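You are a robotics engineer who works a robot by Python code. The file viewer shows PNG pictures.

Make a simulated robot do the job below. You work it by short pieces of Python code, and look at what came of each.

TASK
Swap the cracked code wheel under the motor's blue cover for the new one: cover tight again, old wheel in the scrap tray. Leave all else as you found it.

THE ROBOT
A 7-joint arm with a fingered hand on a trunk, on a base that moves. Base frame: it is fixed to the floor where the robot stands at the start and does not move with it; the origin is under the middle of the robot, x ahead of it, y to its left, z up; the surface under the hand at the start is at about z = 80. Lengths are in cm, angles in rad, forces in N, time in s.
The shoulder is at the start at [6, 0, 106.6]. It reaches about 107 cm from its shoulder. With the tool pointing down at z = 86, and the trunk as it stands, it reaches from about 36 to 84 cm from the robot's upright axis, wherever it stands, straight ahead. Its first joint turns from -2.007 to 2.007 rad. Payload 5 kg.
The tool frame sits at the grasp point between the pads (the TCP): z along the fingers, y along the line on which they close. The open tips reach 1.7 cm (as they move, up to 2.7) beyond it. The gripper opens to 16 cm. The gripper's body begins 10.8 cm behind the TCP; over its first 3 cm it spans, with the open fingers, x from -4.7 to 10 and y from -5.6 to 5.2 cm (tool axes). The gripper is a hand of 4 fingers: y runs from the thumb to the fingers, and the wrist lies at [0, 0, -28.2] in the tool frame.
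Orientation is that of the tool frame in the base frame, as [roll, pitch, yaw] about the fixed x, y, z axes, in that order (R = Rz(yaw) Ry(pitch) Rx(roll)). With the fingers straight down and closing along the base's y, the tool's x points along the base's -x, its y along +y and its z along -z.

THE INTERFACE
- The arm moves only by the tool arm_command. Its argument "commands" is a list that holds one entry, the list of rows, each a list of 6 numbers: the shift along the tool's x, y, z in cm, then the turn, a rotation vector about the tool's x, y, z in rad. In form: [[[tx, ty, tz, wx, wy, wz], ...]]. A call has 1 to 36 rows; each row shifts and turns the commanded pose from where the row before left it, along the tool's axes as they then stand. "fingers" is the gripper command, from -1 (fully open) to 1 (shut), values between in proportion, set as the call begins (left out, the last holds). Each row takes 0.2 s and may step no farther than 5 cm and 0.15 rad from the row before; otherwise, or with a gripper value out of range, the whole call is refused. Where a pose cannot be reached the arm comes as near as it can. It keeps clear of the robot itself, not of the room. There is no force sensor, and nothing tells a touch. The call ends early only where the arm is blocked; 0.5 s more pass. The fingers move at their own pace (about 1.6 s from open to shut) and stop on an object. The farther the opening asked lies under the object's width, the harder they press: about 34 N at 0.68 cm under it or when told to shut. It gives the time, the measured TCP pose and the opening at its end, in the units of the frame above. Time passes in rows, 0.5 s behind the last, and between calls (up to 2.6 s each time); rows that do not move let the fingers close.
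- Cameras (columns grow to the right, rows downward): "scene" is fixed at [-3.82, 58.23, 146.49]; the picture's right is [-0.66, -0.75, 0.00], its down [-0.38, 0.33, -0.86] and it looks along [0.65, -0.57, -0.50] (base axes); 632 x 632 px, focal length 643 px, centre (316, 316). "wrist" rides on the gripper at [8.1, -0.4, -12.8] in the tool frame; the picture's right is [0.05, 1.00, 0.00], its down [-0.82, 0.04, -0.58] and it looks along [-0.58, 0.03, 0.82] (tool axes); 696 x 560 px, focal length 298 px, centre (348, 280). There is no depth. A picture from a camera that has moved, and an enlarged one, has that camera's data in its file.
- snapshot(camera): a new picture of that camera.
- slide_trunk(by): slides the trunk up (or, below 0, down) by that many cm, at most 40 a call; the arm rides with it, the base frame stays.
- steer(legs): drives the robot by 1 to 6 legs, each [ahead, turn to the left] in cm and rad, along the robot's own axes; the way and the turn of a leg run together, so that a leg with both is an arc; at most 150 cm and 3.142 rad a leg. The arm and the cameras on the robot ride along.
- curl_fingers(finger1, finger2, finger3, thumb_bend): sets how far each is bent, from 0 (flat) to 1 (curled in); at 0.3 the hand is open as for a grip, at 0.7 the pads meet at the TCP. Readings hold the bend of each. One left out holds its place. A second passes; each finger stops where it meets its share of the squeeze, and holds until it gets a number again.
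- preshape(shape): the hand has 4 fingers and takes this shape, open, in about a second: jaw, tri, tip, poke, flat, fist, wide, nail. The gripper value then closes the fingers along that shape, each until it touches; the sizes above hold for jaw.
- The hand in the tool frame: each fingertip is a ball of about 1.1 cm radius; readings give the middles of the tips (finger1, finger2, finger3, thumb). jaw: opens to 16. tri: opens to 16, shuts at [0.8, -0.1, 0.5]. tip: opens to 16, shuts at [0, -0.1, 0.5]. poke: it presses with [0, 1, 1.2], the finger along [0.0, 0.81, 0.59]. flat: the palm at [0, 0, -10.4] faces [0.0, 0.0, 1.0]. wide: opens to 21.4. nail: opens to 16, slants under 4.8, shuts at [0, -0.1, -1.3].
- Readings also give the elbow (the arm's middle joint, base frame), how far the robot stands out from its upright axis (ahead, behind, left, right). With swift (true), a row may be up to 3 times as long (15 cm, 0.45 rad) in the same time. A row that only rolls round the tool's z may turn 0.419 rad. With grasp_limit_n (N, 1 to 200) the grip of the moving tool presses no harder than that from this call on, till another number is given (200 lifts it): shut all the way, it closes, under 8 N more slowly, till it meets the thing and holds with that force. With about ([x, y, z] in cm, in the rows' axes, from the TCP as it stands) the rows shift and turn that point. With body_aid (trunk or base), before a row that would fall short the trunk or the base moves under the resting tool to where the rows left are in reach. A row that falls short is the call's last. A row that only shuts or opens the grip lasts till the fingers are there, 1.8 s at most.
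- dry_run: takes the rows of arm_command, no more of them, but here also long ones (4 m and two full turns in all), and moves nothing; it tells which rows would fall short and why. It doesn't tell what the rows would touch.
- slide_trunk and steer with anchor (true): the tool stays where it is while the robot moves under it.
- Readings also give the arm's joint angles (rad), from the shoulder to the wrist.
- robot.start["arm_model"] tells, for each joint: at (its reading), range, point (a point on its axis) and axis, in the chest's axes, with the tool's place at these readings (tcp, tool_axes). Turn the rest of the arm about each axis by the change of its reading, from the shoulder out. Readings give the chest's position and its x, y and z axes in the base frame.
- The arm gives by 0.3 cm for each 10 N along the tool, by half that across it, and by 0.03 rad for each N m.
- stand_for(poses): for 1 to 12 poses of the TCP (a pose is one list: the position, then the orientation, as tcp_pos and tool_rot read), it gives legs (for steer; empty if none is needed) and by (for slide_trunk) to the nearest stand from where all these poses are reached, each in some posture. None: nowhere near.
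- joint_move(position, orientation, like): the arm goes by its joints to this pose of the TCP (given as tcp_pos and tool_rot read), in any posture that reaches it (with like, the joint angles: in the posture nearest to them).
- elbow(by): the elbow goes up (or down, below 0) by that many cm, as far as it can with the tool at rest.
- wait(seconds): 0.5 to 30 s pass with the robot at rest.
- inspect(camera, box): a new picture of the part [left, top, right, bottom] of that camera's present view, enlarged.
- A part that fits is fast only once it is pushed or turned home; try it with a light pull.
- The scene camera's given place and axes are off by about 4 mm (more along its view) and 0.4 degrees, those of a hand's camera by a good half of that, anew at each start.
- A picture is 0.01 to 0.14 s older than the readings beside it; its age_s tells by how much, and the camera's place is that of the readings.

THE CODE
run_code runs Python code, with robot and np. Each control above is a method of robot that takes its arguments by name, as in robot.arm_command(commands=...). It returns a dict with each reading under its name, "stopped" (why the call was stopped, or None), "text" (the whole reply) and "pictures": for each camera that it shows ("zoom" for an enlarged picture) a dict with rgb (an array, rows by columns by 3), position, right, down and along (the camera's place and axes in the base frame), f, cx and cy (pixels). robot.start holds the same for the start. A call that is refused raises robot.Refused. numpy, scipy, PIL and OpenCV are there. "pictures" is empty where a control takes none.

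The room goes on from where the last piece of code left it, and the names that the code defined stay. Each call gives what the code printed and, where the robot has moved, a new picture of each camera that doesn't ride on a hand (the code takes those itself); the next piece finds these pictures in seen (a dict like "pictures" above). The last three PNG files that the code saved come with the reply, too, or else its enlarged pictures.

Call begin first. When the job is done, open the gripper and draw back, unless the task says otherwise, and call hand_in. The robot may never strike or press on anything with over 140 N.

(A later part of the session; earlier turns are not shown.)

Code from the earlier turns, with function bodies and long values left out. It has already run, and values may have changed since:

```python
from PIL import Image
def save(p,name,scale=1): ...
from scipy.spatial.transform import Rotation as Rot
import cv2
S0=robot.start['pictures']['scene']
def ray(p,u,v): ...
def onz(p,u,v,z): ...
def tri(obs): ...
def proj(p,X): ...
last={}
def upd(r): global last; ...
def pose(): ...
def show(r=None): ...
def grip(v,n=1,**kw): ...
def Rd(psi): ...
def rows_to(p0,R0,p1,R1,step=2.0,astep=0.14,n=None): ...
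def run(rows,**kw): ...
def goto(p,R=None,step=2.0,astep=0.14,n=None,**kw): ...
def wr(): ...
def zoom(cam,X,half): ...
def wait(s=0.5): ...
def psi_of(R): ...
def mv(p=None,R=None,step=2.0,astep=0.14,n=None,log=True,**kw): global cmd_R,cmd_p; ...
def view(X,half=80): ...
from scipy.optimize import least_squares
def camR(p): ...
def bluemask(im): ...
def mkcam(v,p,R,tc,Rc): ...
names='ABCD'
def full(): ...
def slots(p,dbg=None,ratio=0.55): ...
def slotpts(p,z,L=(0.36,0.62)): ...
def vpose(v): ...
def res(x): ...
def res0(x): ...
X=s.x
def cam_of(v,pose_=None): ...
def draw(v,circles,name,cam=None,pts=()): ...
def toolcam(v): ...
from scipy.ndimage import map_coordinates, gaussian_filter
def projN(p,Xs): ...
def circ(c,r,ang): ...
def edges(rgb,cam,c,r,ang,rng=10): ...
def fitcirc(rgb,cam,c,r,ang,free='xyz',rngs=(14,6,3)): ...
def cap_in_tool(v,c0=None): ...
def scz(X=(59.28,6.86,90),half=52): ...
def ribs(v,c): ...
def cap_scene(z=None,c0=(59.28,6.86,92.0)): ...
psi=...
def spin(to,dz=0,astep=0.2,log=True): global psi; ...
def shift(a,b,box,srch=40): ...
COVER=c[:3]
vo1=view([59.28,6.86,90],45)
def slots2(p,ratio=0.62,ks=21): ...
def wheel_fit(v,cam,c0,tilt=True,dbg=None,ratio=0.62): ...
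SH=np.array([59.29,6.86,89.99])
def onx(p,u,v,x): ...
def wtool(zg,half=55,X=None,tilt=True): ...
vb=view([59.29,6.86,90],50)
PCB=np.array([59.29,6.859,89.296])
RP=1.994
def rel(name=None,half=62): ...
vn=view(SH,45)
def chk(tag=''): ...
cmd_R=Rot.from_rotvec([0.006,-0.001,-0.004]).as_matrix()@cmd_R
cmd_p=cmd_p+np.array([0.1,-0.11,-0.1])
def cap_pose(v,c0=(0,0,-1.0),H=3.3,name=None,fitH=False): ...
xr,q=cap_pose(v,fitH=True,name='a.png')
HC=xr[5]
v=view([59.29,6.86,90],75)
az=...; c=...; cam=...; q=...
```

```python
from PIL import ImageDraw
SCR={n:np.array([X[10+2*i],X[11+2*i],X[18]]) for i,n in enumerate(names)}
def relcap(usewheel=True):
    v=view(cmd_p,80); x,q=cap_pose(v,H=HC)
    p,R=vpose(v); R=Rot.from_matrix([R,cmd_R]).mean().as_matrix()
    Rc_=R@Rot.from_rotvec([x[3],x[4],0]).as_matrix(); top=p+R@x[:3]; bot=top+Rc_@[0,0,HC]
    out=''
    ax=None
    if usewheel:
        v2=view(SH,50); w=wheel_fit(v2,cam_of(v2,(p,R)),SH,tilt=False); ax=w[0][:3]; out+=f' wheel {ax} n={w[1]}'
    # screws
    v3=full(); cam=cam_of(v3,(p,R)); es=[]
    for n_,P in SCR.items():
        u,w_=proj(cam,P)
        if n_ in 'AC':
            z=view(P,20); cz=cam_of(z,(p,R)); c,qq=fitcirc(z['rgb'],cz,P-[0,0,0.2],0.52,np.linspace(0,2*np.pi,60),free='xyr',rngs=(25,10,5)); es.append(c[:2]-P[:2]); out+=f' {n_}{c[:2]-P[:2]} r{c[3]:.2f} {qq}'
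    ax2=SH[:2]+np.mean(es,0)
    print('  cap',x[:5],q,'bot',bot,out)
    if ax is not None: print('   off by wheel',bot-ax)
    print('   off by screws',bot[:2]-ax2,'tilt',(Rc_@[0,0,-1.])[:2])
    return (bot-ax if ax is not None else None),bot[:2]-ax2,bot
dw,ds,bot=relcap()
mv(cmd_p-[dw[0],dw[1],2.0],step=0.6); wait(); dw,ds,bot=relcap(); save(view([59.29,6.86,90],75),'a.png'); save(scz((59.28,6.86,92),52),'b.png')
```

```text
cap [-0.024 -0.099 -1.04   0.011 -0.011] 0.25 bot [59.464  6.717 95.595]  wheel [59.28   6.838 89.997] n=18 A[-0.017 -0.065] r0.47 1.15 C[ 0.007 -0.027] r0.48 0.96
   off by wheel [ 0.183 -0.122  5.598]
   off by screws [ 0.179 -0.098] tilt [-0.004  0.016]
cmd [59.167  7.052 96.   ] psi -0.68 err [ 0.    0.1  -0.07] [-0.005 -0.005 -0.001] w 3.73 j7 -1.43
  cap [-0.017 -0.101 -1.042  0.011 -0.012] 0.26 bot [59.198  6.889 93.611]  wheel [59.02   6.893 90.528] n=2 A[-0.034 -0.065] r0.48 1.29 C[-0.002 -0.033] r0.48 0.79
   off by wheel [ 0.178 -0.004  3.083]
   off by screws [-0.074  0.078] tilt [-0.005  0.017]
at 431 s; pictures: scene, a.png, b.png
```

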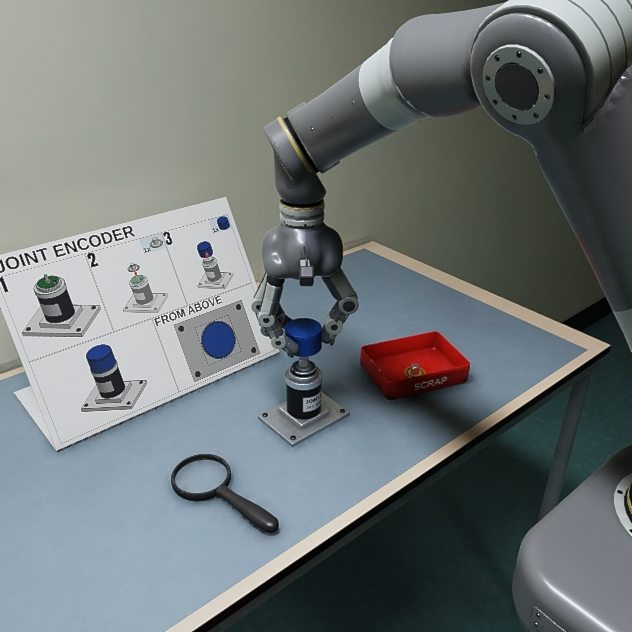

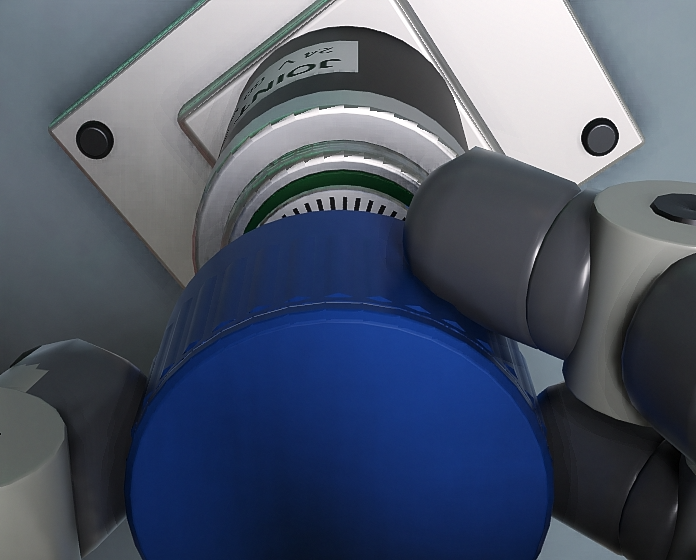

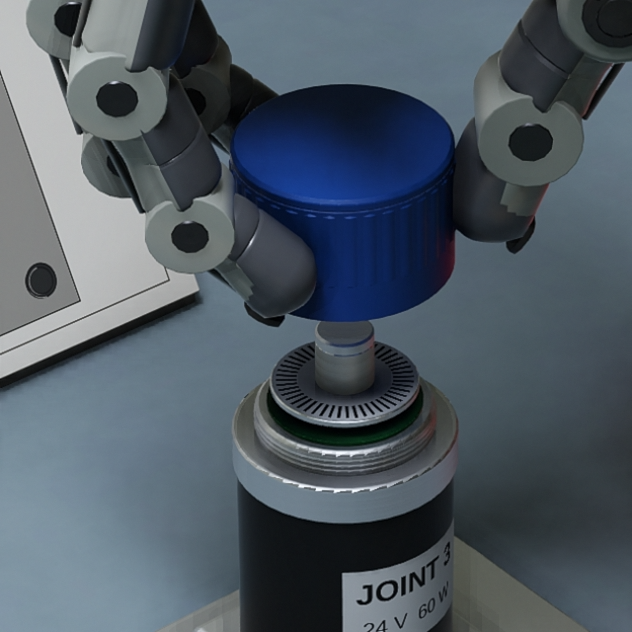

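```python
cmd_R=Rot.from_rotvec([-0.003,-0.002,0]).as_matrix()@cmd_R
for zb in [91.8,90.4,89.7]:
    mv(cmd_p-[ds[0]*0.8,ds[1]*0.8,bot[2]-zb],Rd(psi),step=0.4); wait(); dw,ds,bot=relcap(False)
save(view([59.29,6.86,90],75),'a.png'); z=scz(); save(z,'b.png'); print(cap_scene(z,[58.845,6.28,93.2]))
```

```text
cmd [59.226  6.989 94.189] psi -0.68 err [ 0.13  0.01 -0.05] [ 0.002  0.001 -0.002] w 3.73 j7 -1.44
  cap [-0.023 -0.098 -1.044  0.01  -0.01 ] 0.24 bot [59.359  6.811 91.797]  A[ 0.046 -0.093] r0.48 1.35 C[ 0.068 -0.069] r0.48 1.15
   off by screws [0.012 0.032] tilt [0.    0.013]
cmd [59.216  6.963 92.792] psi -0.68 err [ 0.2   0.01 -0.14] [ 0.002  0.001 -0.002] w 3.73 j7 -1.44
  cap [ 0.005 -0.103 -1.058  0.006 -0.015] 0.26 bot [59.241  6.77  90.311]  A[ 0.    -0.025] r0.48 1.52 C[-0.024 -0.027] r0.46 0.92
   off by screws [-0.036 -0.064] tilt [-0.006  0.013]
cmd [59.245  7.014 92.181] psi -0.68 err [ 0.1  -0.18 -0.08] [ 0.002  0.001 -0.002] w 3.73 j7 -1.44
  cap [-0.007 -0.096 -1.046  0.008 -0.013] 0.24 bot [59.392  6.791 89.757]  A[ 0.108 -0.084] r0.48 1.51 C[ 0.127 -0.081] r0.49 1.05
   off by screws [-0.016  0.014] tilt [-0.004  0.012]
(array([58.845,  6.256, 93.377,  2.738]), 0.47)
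at 435 s; pictures: scene, a.png, b.png
```

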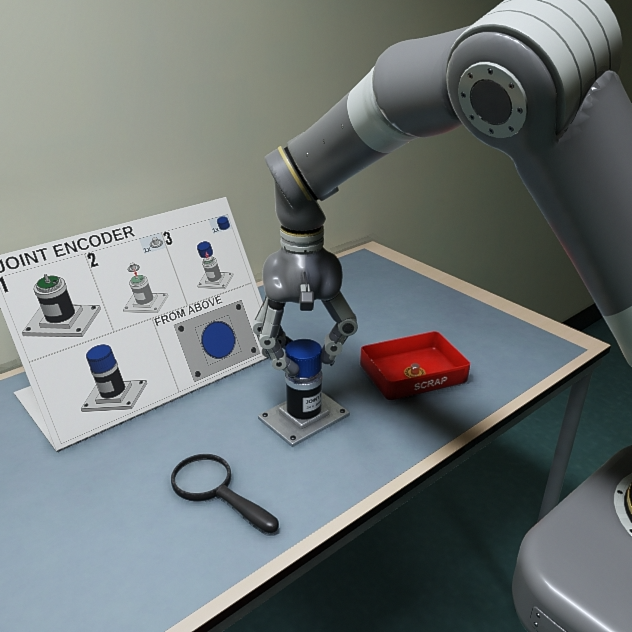

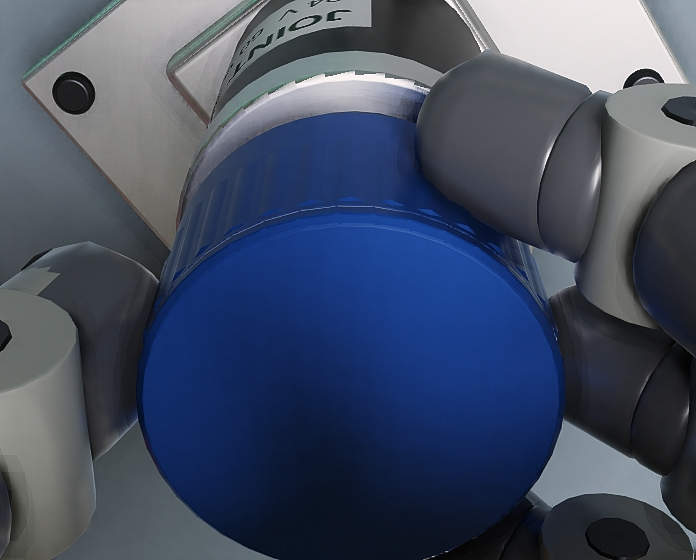

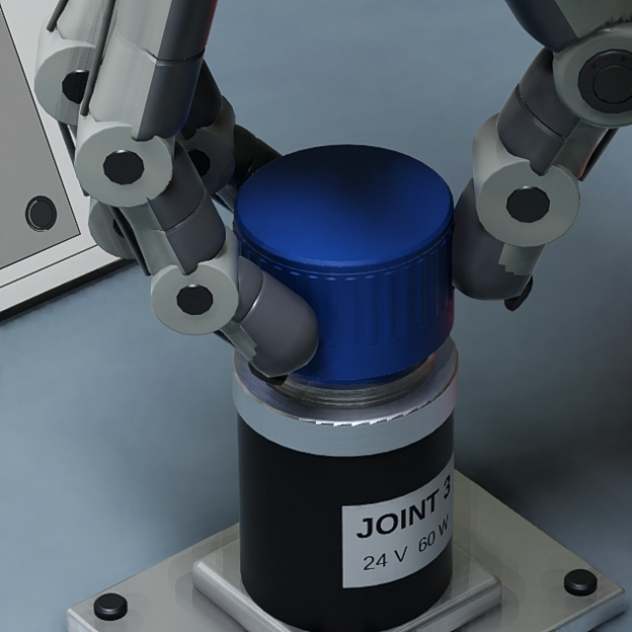

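```python
zp=93.377
for i in range(7):
    mv(cmd_p-[0,0,0.18],n=2); wait(); z=scz(); cs=cap_scene(z,[58.845,6.27,zp-0.1]); print('   ',cs)
    dz=zp-cs[0][2]; zp=cs[0][2]
    if dz<0.06: break
save(z,'a.png'); v=view(cmd_p,80); print(cap_pose(v,H=HC))
```

```text
cmd [59.245  7.014 92.001] psi -0.68 err [ 0.07 -0.07  0.07] [ 0.002  0.001 -0.002] w 3.73 j7 -1.44
    (array([58.845,  6.306, 93.238,  2.738]), 0.5)
cmd [59.245  7.014 91.821] psi -0.68 err [ 0.16 -0.03 -0.14] [ 0.002  0.001 -0.002] w 3.73 j7 -1.44
    (array([58.845,  6.337, 93.07 ,  2.738]), 0.48)
cmd [59.245  7.014 91.641] psi -0.68 err [ 0.06  0.02 -0.03] [ 0.002  0.001 -0.002] w 3.73 j7 -1.44
    (array([58.845,  6.297, 92.816,  2.738]), 0.5)
cmd [59.245  7.014 91.461] psi -0.68 err [ 0.13 -0.11 -0.09] [ 0.002  0.001 -0.002] w 3.73 j7 -1.44
    (array([58.845,  6.288, 92.621,  2.738]), 0.26)
cmd [59.245  7.014 91.281] psi -0.68 err [ 0.13 -0.1   0.07] [0.002 0.002 0.001] w 3.75 j7 -1.44
    (array([58.845,  6.287, 92.62 ,  2.738]), 0.25)
(array([-0.044, -0.121, -1.08 ,  0.001,  0.001,  3.396]), 0.24)
at 442 s; pictures: scene, a.png
```

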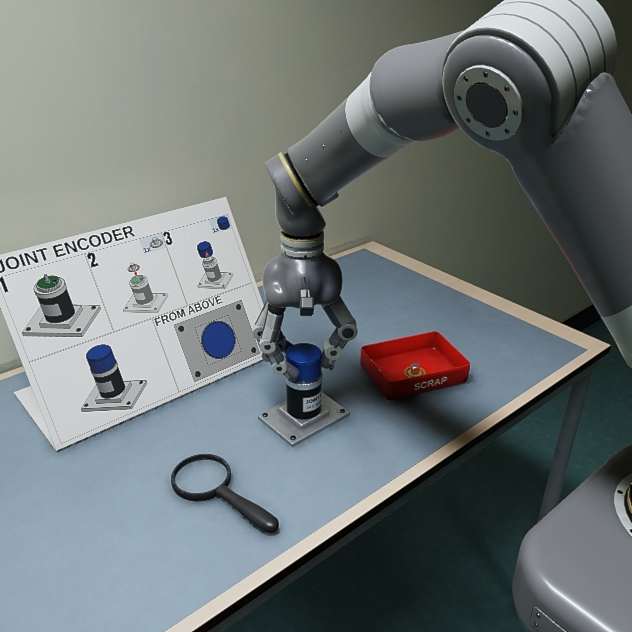

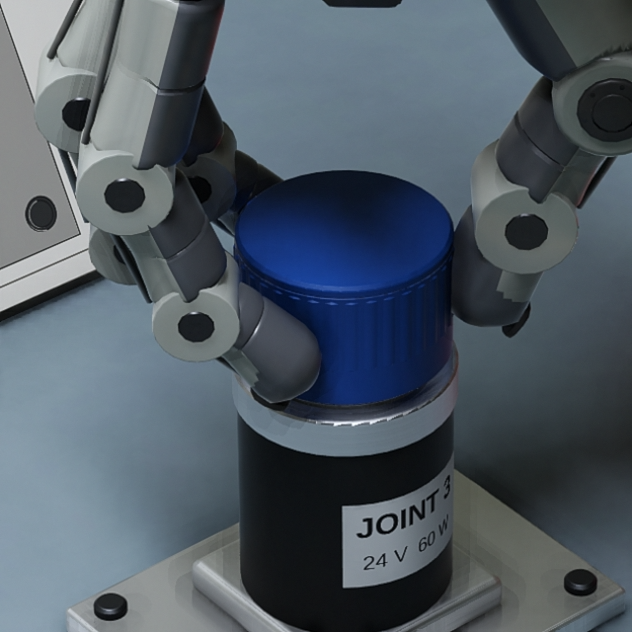

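```python
ctool=np.array([-0.03,-0.08,0])
AXC=(cmd_p+cmd_R@ctool)[:2]; print(AXC)
def turn(to,dz=0,astep=0.1,c=None):
    global psi
    c=ctool if c is None else c
    n=int(np.ceil(abs(to-psi)/0.8-1e-6)); z0=cmd_p[2]; p0=psi
    for i in range(1,n+1):
        psi=p0+(to-p0)*i/n; R=Rd(psi); r=mv(np.r_[AXC-(R@c)[:2],z0+dz*i/n],R,astep=astep,log=False)
        if r['stopped']: break
screwed=0; zp=92.62; ims=[]
def report():
    global zp
    wait(); v=view(cmd_p,90); c,_=cap_in_tool(v,[0,0,-1.05]); z=scz(); cs=cap_scene(z,[58.845,6.28,zp])
    if cs[1]<0.6: zp=cs[0][2]
    pp,RR=pose(); print('screwed %.2f psi %.2f'%(screwed,psi),'cap',c[:3],'scene z %.3f y %.2f (%.2f) expect %.3f'%(cs[0][2],cs[0][1],cs[1],92.61-screwed*0.0239),'err',np.round(pp-cmd_p,2),np.round(Rot.from_matrix(RR@cmd_R.T).as_rotvec(),3))
    return v,c,z
strips=[]
for to in [-1.4,-2.2,-3.0,-3.75,-4.5]:
    d=psi-to; turn(to,-d*0.024); screwed+=d; v,c,z=report(); strips.append(ribs(v,c))
Image.fromarray(np.vstack(strips)).resize((750,600)).save('a.png'); save(z,'b.png')
```

```text
[59.218  6.933]
screwed 0.72 psi -1.40 cap [-0.207 -0.087 -0.895] scene z 92.599 y 6.28 (0.51) expect 92.593 err [ 0.07 -0.09  0.08] [ 0.002 -0.002 -0.001]
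screwed 1.52 psi -2.20 cap [-0.031 -0.089 -1.073] scene z 92.576 y 6.26 (0.73) expect 92.574 err [ 0.04 -0.13  0.02] [-0.001 -0.004 -0.002]
screwed 2.32 psi -3.00 cap [-0.036 -0.113 -1.06 ] scene z 92.561 y 6.28 (0.52) expect 92.555 err [ 0.04 -0.05  0.08] [-0.001 -0.002 -0.003]
screwed 3.07 psi -3.75 cap [-0.041 -0.099 -1.059] scene z 92.409 y 6.76 (1.31) expect 92.537 err [ 0.1  -0.07  0.14] [-0.004  0.006  0.001]
screwed 3.82 psi -4.50 cap [-0.019 -0.103 -1.07 ] scene z 92.501 y 5.95 (1.18) expect 92.519 err [ 0.02 -0.1   0.13] [ 0.002  0.006 -0.001]
at 454 s; pictures: scene, a.png, b.png
```

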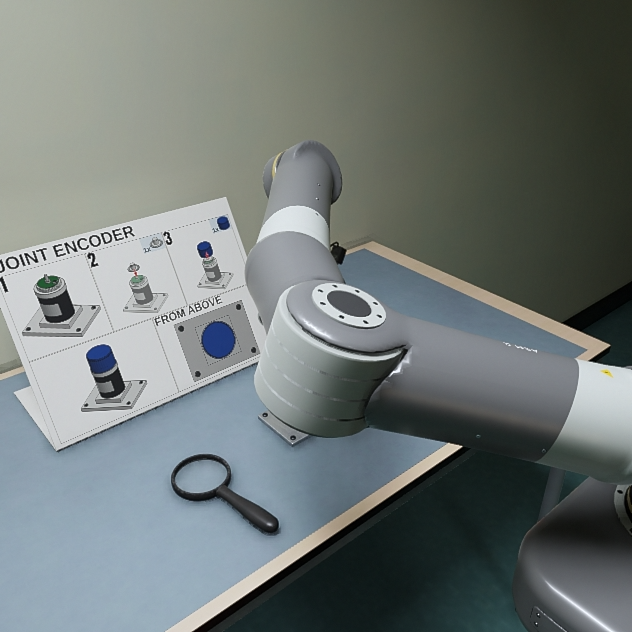

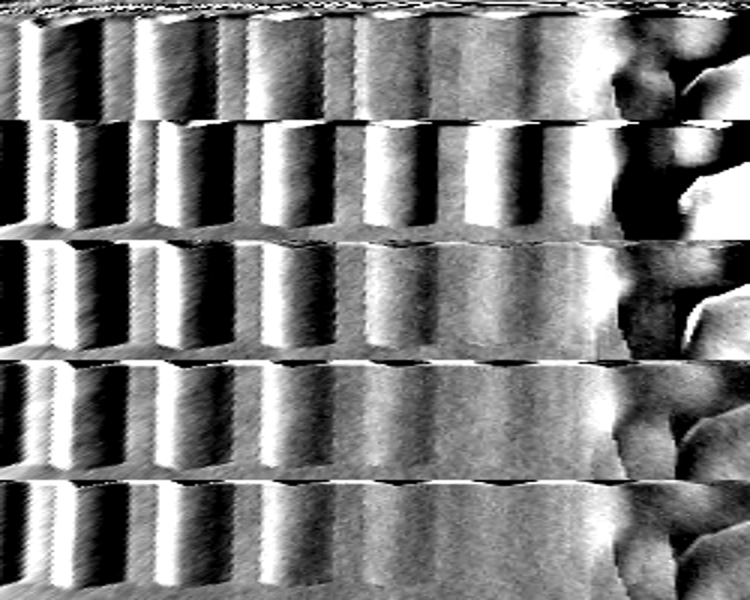

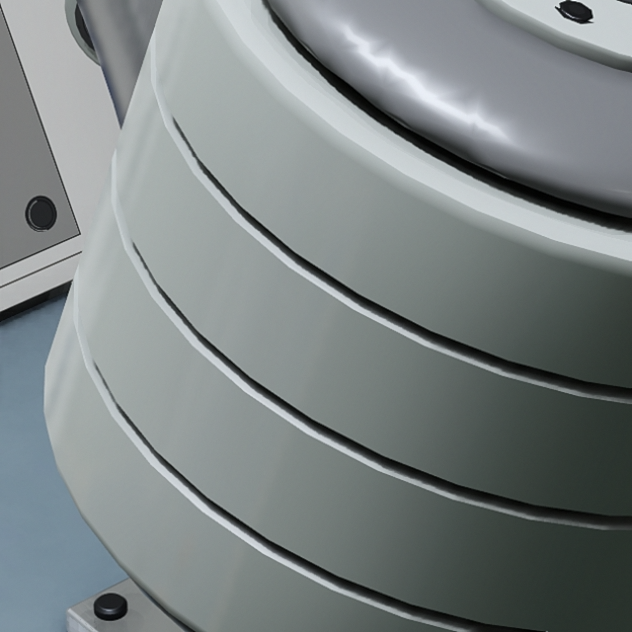

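```python
print(last['elbow'],last['joint angles'])
def regrip(to=1.0,lim=40):
    mv(cmd_p+[0,0,0.1],n=1,log=False); grip(-0.15); wait(); turn(to,astep=0.25); wait()
    v=view(cmd_p,90); c,q=cap_in_tool(v,[0,0,-1.0]); print('regrip cap',c[:3],q,'j7',last['joint angles'][6],'elbow',last['elbow'])
    global AXC
    if q<0.5 and np.hypot(*c[:2])<0.4:
        d=cmd_R@np.r_[c[:2]-ctool[:2],0]*0.7; AXC=AXC+d[:2]; mv(cmd_p+d-[0,0,(c[2]+1.0)],n=2,log=False)
    grip(1,grasp_limit_n=lim); wait(); print('   tips',last['fingertips'])
ctool=np.array([0.0,-0.03,0])
regrip()
for to in [0.2,-0.6,-1.4,-2.2,-3.0]:
    d=psi-to; turn(to,-d*0.024-(0.05 if to==0.2 else 0)); screwed+=d; v,c,z=report()
save(z,'b.png')
```

```text
[27.21, 30.43, 117.98] [-1.056, 1.283, -1.644, 1.778, 0.644, 1.934, 1.567]
regrip cap [ 0.067 -0.063 -1.029] 0.23 j7 -2.889 elbow [25.19, 6.81, 139.64]
   tips [[3.04, 1.98, 0.68], [-0.06, 3.61, 0.66], [-2.96, 1.96, 0.72], [0.03, -3.96, 0.42]]
screwed 4.62 psi 0.20 cap [-0.026 -0.05  -1.035] scene z 92.583 y 6.37 (0.64) expect 92.500 err [-0.01 -0.03 -0.05] [ 0.005 -0.    -0.001]
screwed 5.42 psi -0.60 cap [-0.021 -0.029 -1.017] scene z 92.491 y 6.29 (0.25) expect 92.480 err [ 0.   -0.04 -0.03] [ 0.004 -0.    -0.002]
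screwed 6.22 psi -1.40 cap [-0.171  0.019 -0.857] scene z 92.469 y 6.28 (0.51) expect 92.461 err [-0.   -0.03 -0.03] [-0.004 -0.005 -0.005]
screwed 7.02 psi -2.20 cap [-0.011 -0.011 -1.024] scene z 92.437 y 6.28 (0.84) expect 92.442 err [ 0.01 -0.01 -0.04] [-0.001 -0.005 -0.001]
screwed 7.82 psi -3.00 cap [-0.002 -0.016 -1.006] scene z 92.432 y 6.29 (0.57) expect 92.423 err [ 0.01 -0.02  0.11] [0.001 0.001 0.002]
at 482 s; pictures: scene, b.png
```

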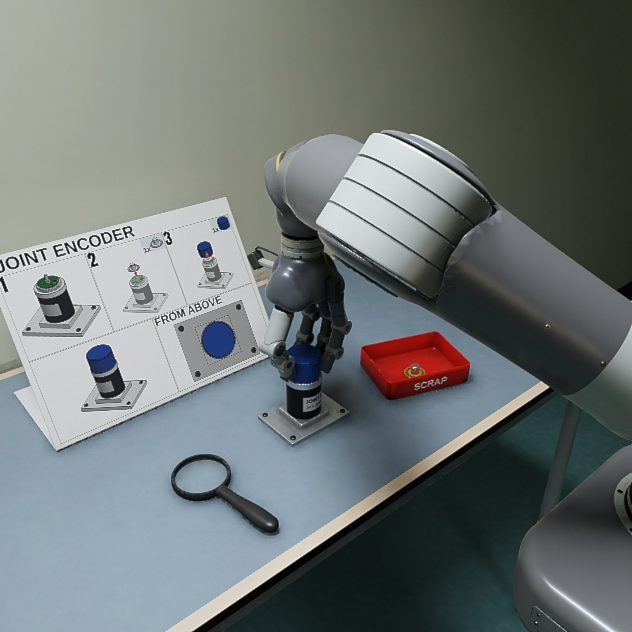

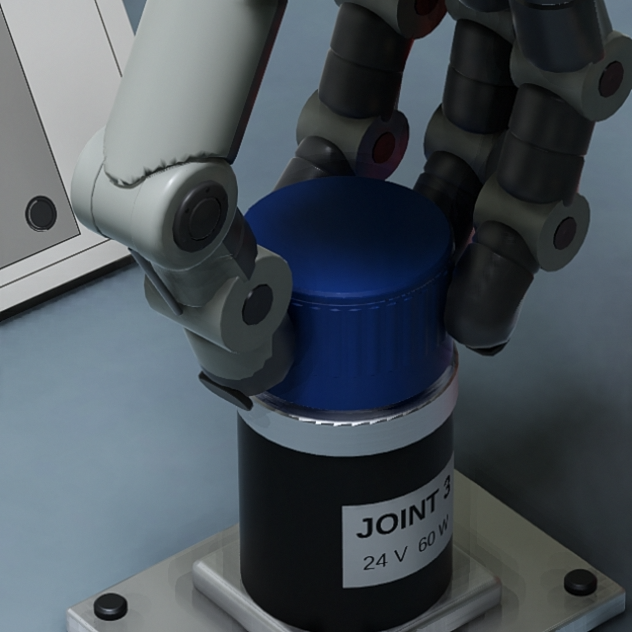

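```python
for k in range(2):
    regrip()
    for to in [-0.6,-1.8,-3.0]:
        d=psi-to; turn(to,-d*0.024-(0.05 if to==-0.6 else 0)); screwed+=d; v,c,z=report()
save(z,'b.png')
```

```text
regrip cap [ 0.059 -0.122 -0.867] 0.24 j7 -2.887 elbow [25.16, 6.87, 139.75]
   tips [[3.0, 1.98, 0.61], [0.06, 3.67, 0.73], [-2.99, 1.96, 0.68], [0.0, -4.03, 0.49]]
screwed 9.42 psi -0.60 cap [-0.048  0.017 -1.076] scene z 92.396 y 6.29 (0.25) expect 92.385 err [-0.11  0.07  0.14] [ 0.004  0.002 -0.002]
screwed 10.62 psi -1.80 cap [-0.033  0.045 -1.087] scene z 92.363 y 6.23 (0.48) expect 92.356 err [-0.08  0.08  0.15] [ 0.002 -0.003 -0.005]
screwed 11.82 psi -3.00 cap [-0.04   0.03  -1.079] scene z 92.333 y 6.28 (0.50) expect 92.328 err [0.02 0.2  0.14] [-0.003 -0.002 -0.007]
regrip cap [ 0.074 -0.133 -0.953] 0.23 j7 -2.887 elbow [25.39, 6.88, 139.5]
   tips [[3.06, 2.11, 0.66], [0.05, 3.64, 0.71], [-3.0, 1.82, 0.58], [0.0, -4.1, 0.37]]
screwed 13.42 psi -0.60 cap [-0.038 -0.08  -1.059] scene z 92.297 y 6.28 (0.27) expect 92.289 err [0.13 0.18 0.  ] [ 0.005 -0.003 -0.004]
screwed 14.62 psi -1.80 cap [-0.019 -0.059 -1.05 ] scene z 92.268 y 6.21 (0.69) expect 92.261 err [-0.07  0.1   0.18] [-0.003 -0.002 -0.003]
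screwed 15.82 psi -3.00 cap [-0.028 -0.074 -1.056] scene z 92.238 y 6.28 (0.46) expect 92.232 err [ 0.04  0.18 -0.05] [-0.003  0.002 -0.003]
at 532 s; pictures: scene, b.png
```

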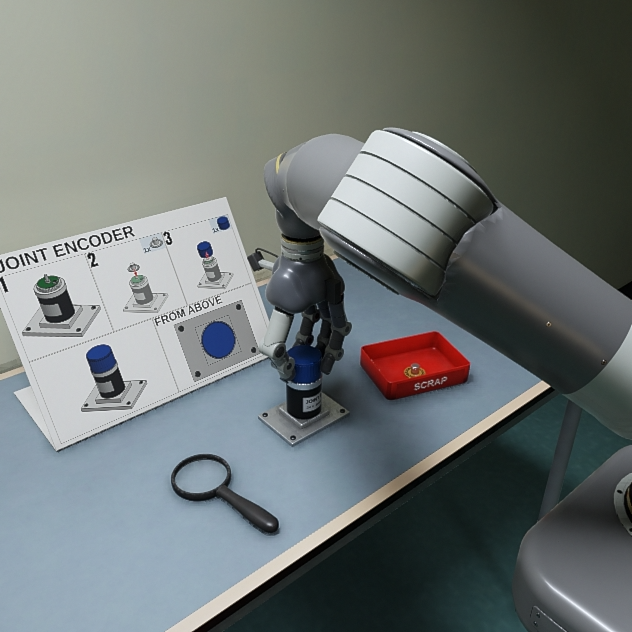

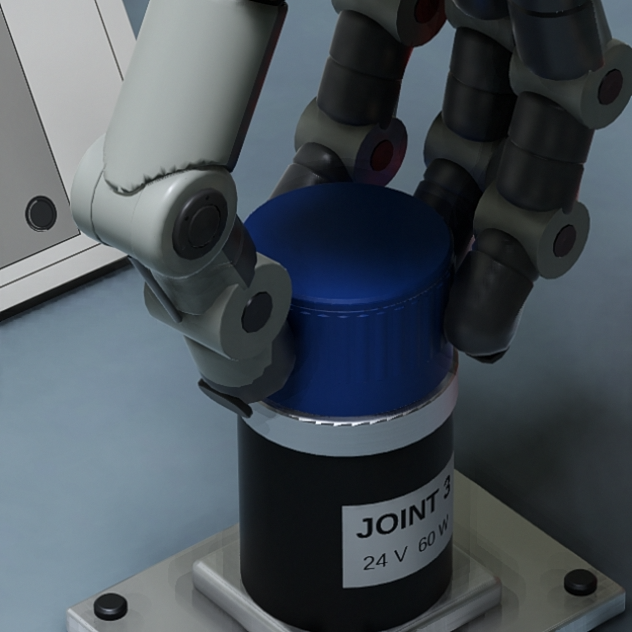

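```python
regrip()
for to in [-0.6,-1.6]:
    d=psi-to; turn(to,-d*0.024-(0.05 if to==-0.6 else 0)); screwed+=d; v,c,z=report()
def ribphase(v,c):
    s=ribs(v,c).astype(float)[10:50,:130].mean(0)-128; ang=np.linspace(-0.9,0.35,250)[:130]
    a=np.sum(s*np.hanning(130)*np.exp(36j*ang)); return np.angle(a)/36
def state():
    wait(); v=view(cmd_p,90); x,q=cap_pose(v,c0=(0,-0.05,-1.05),H=HC); c=x[:3]; z=scz(); cs=cap_scene(z,[58.845,6.28,92.18])
    pp,RR=pose(); ye=Rot.from_matrix(RR@cmd_R.T).as_rotvec()[2]
    print('screwed %.2f'%screwed,'rib %.3f'%ribphase(v,c),'yaw err %.3f'%ye,'cap',x[:5],'scene z %.3f (%.2f)'%(cs[0][2],cs[1]),last['stopped']); return v,c,z,ye
strips=[]
v,c,z,ye=state(); strips.append(ribs(v,c)); ph0=ribphase(v,c)
for i in range(10):
    turn(psi-0.07,-0.002,astep=0.035); screwed+=0.07; v,c,z,ye=state(); strips.append(ribs(v,c))
    dp=(ribphase(v,c)-ph0+np.pi/36)%(np.pi/18)-np.pi/36
    if abs(ye)>0.04 or abs(dp)>0.04: break
Image.fromarray(np.vstack(strips)).resize((750,80*len(strips))).save('a.png'); save(z,'b.png')
```

```text
regrip cap [ 0.002 -0.208 -0.987] 0.23 j7 -2.889 elbow [25.25, 7.36, 139.59]
   tips [[3.0, 1.84, 0.77], [0.0, 3.61, 0.58], [-2.99, 1.82, 0.75], [0.0, -4.09, 0.41]]
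screwed 17.42 psi -0.60 cap [ 0.013 -0.055 -1.087] scene z 92.205 y 6.29 (0.26) expect 92.194 err [-0.1   0.18 -0.02] [ 0.     0.001 -0.003]
screwed 18.42 psi -1.60 cap [ 0.012 -0.032 -1.081] scene z 92.174 y 6.24 (0.29) expect 92.170 err [-0.02  0.18 -0.04] [-0.    -0.003  0.   ]
screwed 18.42 rib -0.072 yaw err 0.000 cap [-0.012 -0.039 -1.071 -0.003  0.005] scene z 92.175 (0.27) None
screwed 18.49 rib -0.077 yaw err -0.002 cap [-0.003 -0.034 -1.066 -0.     0.   ] scene z 92.174 (0.34) None
screwed 18.56 rib -0.084 yaw err 0.003 cap [-0.013 -0.028 -1.059  0.002  0.003] scene z 92.177 (0.38) None
screwed 18.63 rib 0.087 yaw err 0.002 cap [-0.017 -0.032 -1.066 -0.002  0.005] scene z 92.171 (0.38) None
screwed 18.70 rib 0.082 yaw err 0.006 cap [-0.022 -0.024 -1.064  0.001  0.006] scene z 92.170 (0.75) None
screwed 18.77 rib 0.079 yaw err 0.005 cap [-0.02  -0.029 -1.065  0.001  0.006] scene z 92.249 (1.65) None
screwed 18.84 rib 0.072 yaw err 0.008 cap [-0.026 -0.03  -1.063 -0.001  0.006] scene z 92.171 (0.81) None
screwed 18.91 rib 0.071 yaw err 0.010 cap [-0.037 -0.04  -1.061 -0.001  0.01 ] scene z 92.174 (0.74) None
screwed 18.98 rib 0.012 yaw err 0.015 cap [-0.104 -0.029 -1.062  0.001  0.015] scene z 92.149 (1.06) None
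at 562 s; pictures: scene, a.png, b.png
```

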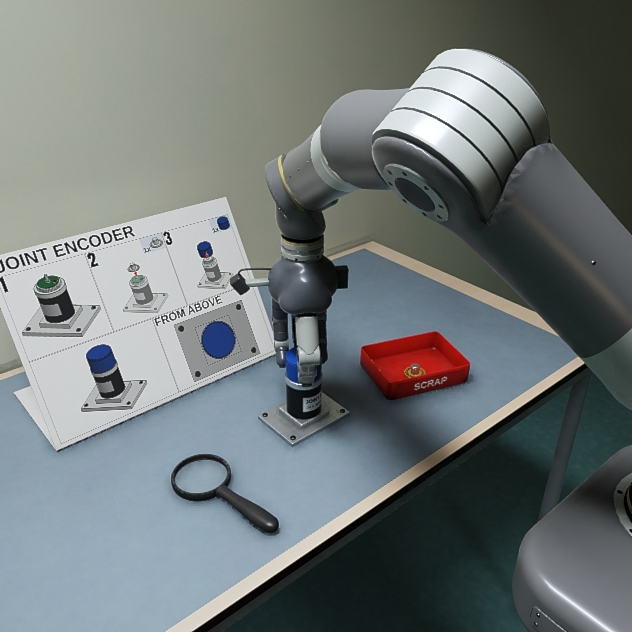

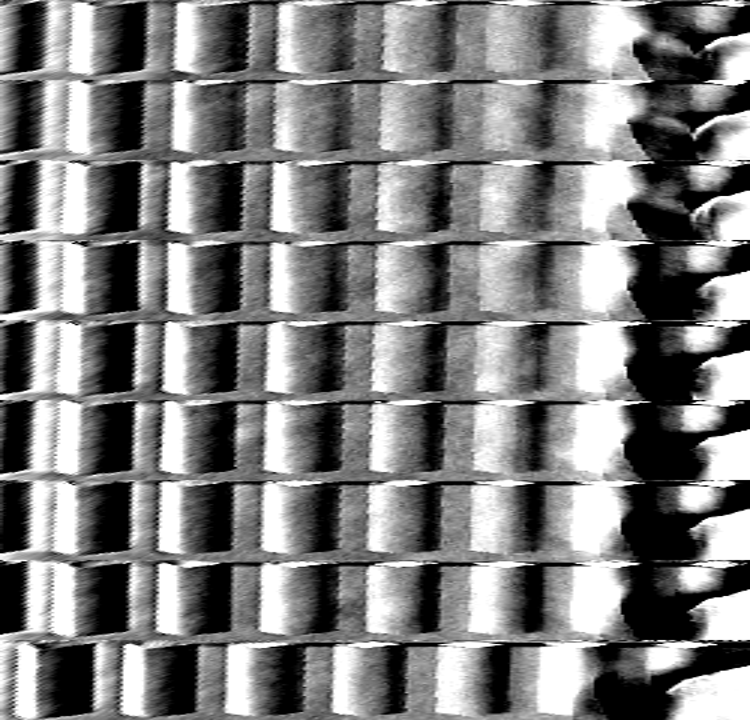

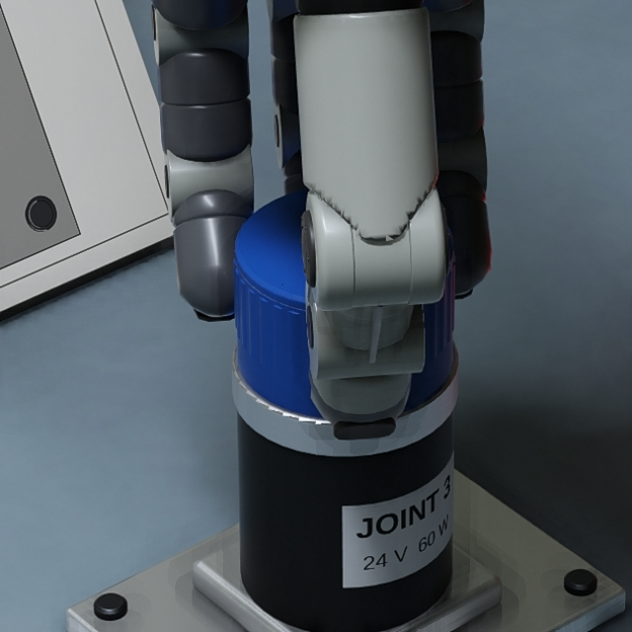

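```python
for i in range(3):
    turn(psi-0.05,0,astep=0.025); screwed+=0.05; v,c,z,ye=state()
show(); save(v,'a.png')
```

```text
screwed 19.03 rib -0.031 yaw err 0.022 cap [-0.135 -0.031 -1.079 -0.     0.008] scene z 92.146 (0.90) None
screwed 19.08 rib -0.078 yaw err 0.028 cap [-0.2   -0.027 -1.076  0.002  0.015] scene z 92.139 (0.85) None
screwed 19.13 rib 0.051 yaw err 0.032 cap [-0.186  0.003 -1.069  0.008  0.003] scene z 92.130 (0.78) None
t 566.1 pos [59.35  6.93 90.95] rot [3.138 0.001 0.864] w 3.7 j [-0.96  0.77 -1.16  1.78  0.41  1.33 -0.13]
   tips [[3.02, 1.36, 0.43], [-0.01, 3.47, 0.6], [-3.01, 1.97, 0.7], [0.0, -3.58, 0.27]] bend [0.69, 0.58, 0.65, 0.58]
at 566 s; pictures: scene, a.png
```

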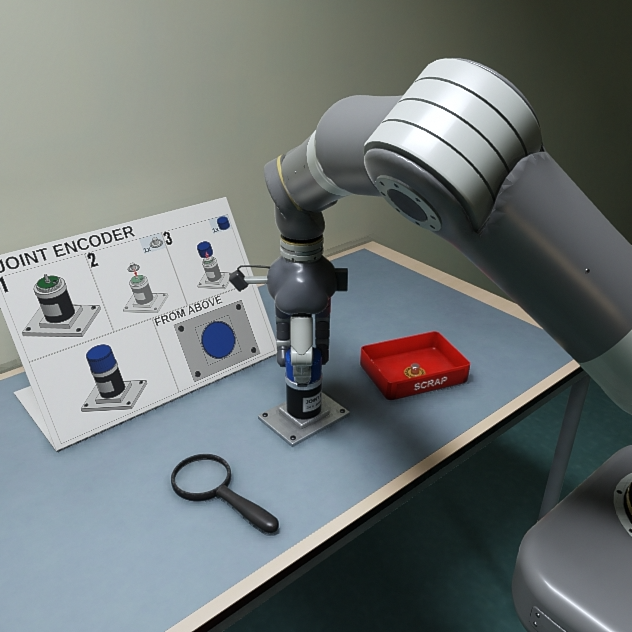

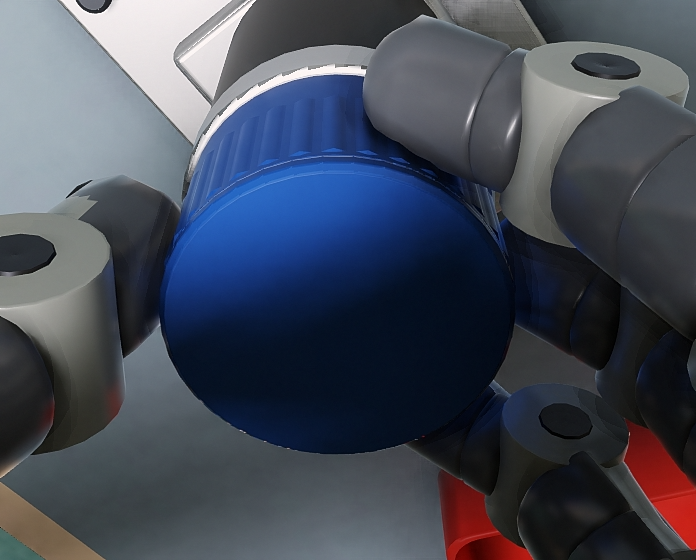

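```python
grip(-0.3); wait(); mv(cmd_p+[0,0,4],step=1); mv([59.3,6.9,103],step=1.5); grip(-1)
spin(0,astep=0.2,log=False); mv([57,17,110],step=2); wait(); show()
z=scz(); print('cover',cap_scene(z,[58.845,6.27,92.16]))
r=robot.inspect(camera='scene',box=[245,335,365,455]); save(r['pictures']['zoom'],'a.png')
save(zoom('scene',[55.6,-15.7,82],70),'b.png')
S1=robot.snapshot(camera='scene')['pictures']['scene']
for nm,b in [('tray',(385,372,470,398)),('magnifier',(170,452,282,535)),('board',(20,330,150,440)),('plate',(258,405,352,446)),('cover',(284,344,324,385))]: print(nm,shift(S0,S1,b,10))
```

```text
cmd [59.403  6.641 94.859] psi -2.31 err [-0.05  0.33  0.16] [ 0.002 -0.002  0.001] w 10.5 j7 -0.11
cmd [ 59.3   6.9 103. ] psi -2.31 err [-0.14  0.27  0.02] [ 0.002 -0.002  0.001] w 10.5 j7 -0.10
cmd [ 57.  17. 110.] psi -0.00 err [-0.21  0.41  0.11] [-0.002  0.001 -0.003] w 15.97 j7 -1.90
t 578.0 pos [ 56.91  17.28 110.01] rot [-3.14  -0.004  3.135] w 15.97 j [-0.84  0.34 -0.67  1.5  -0.29  1.65 -1.9 ]
   tips [[3.11, 9.1, 0.61], [0.05, 9.02, 0.72], [-2.98, 9.04, 0.57], [0.03, -9.28, 0.41]] bend [0.3, 0.3, 0.3, 0.3]
cover (array([58.845,  6.277, 92.163,  2.738]), 0.48)
tray [-0.01 -0.02  0.93]
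magnifier [-0.02  0.02  1.  ]
board [ 0. -0.  1.]
plate [ 0.01 -0.01  0.99]
cover [ 0.1  -0.19  0.96]
at 578 s; pictures: scene, a.png, b.png
```

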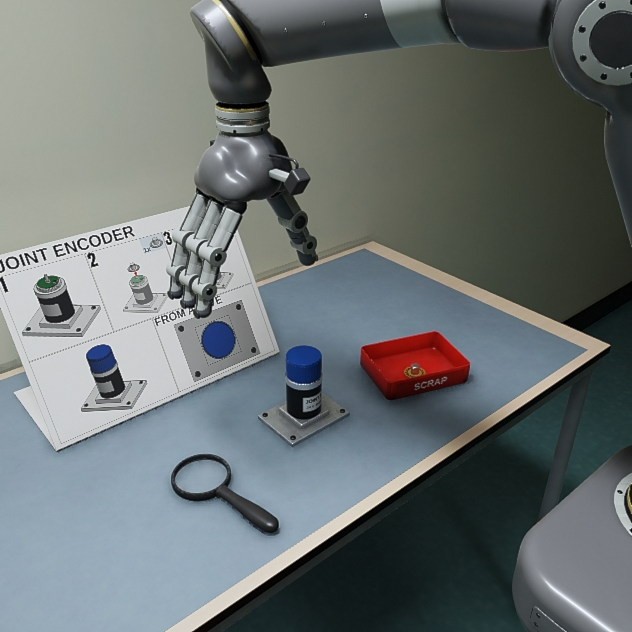

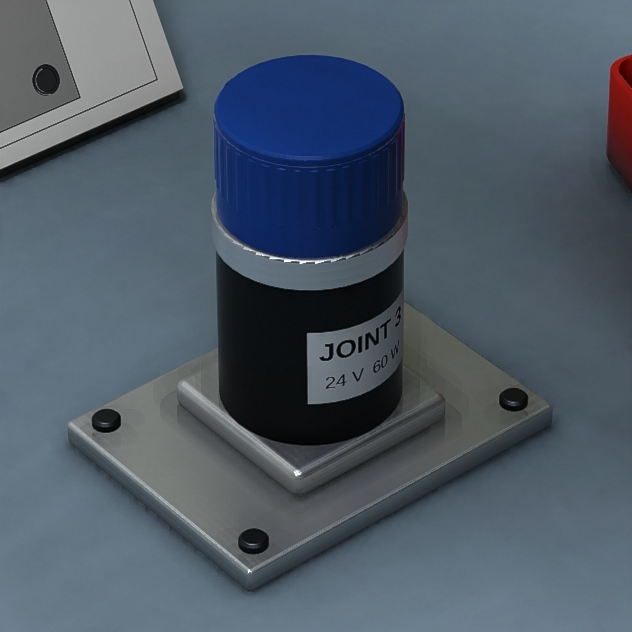

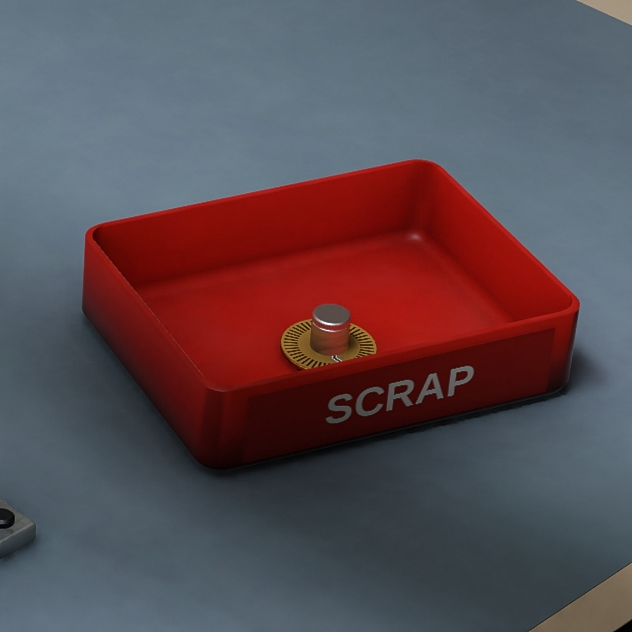

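Request:
hand_in()

```text
Handed in.
```

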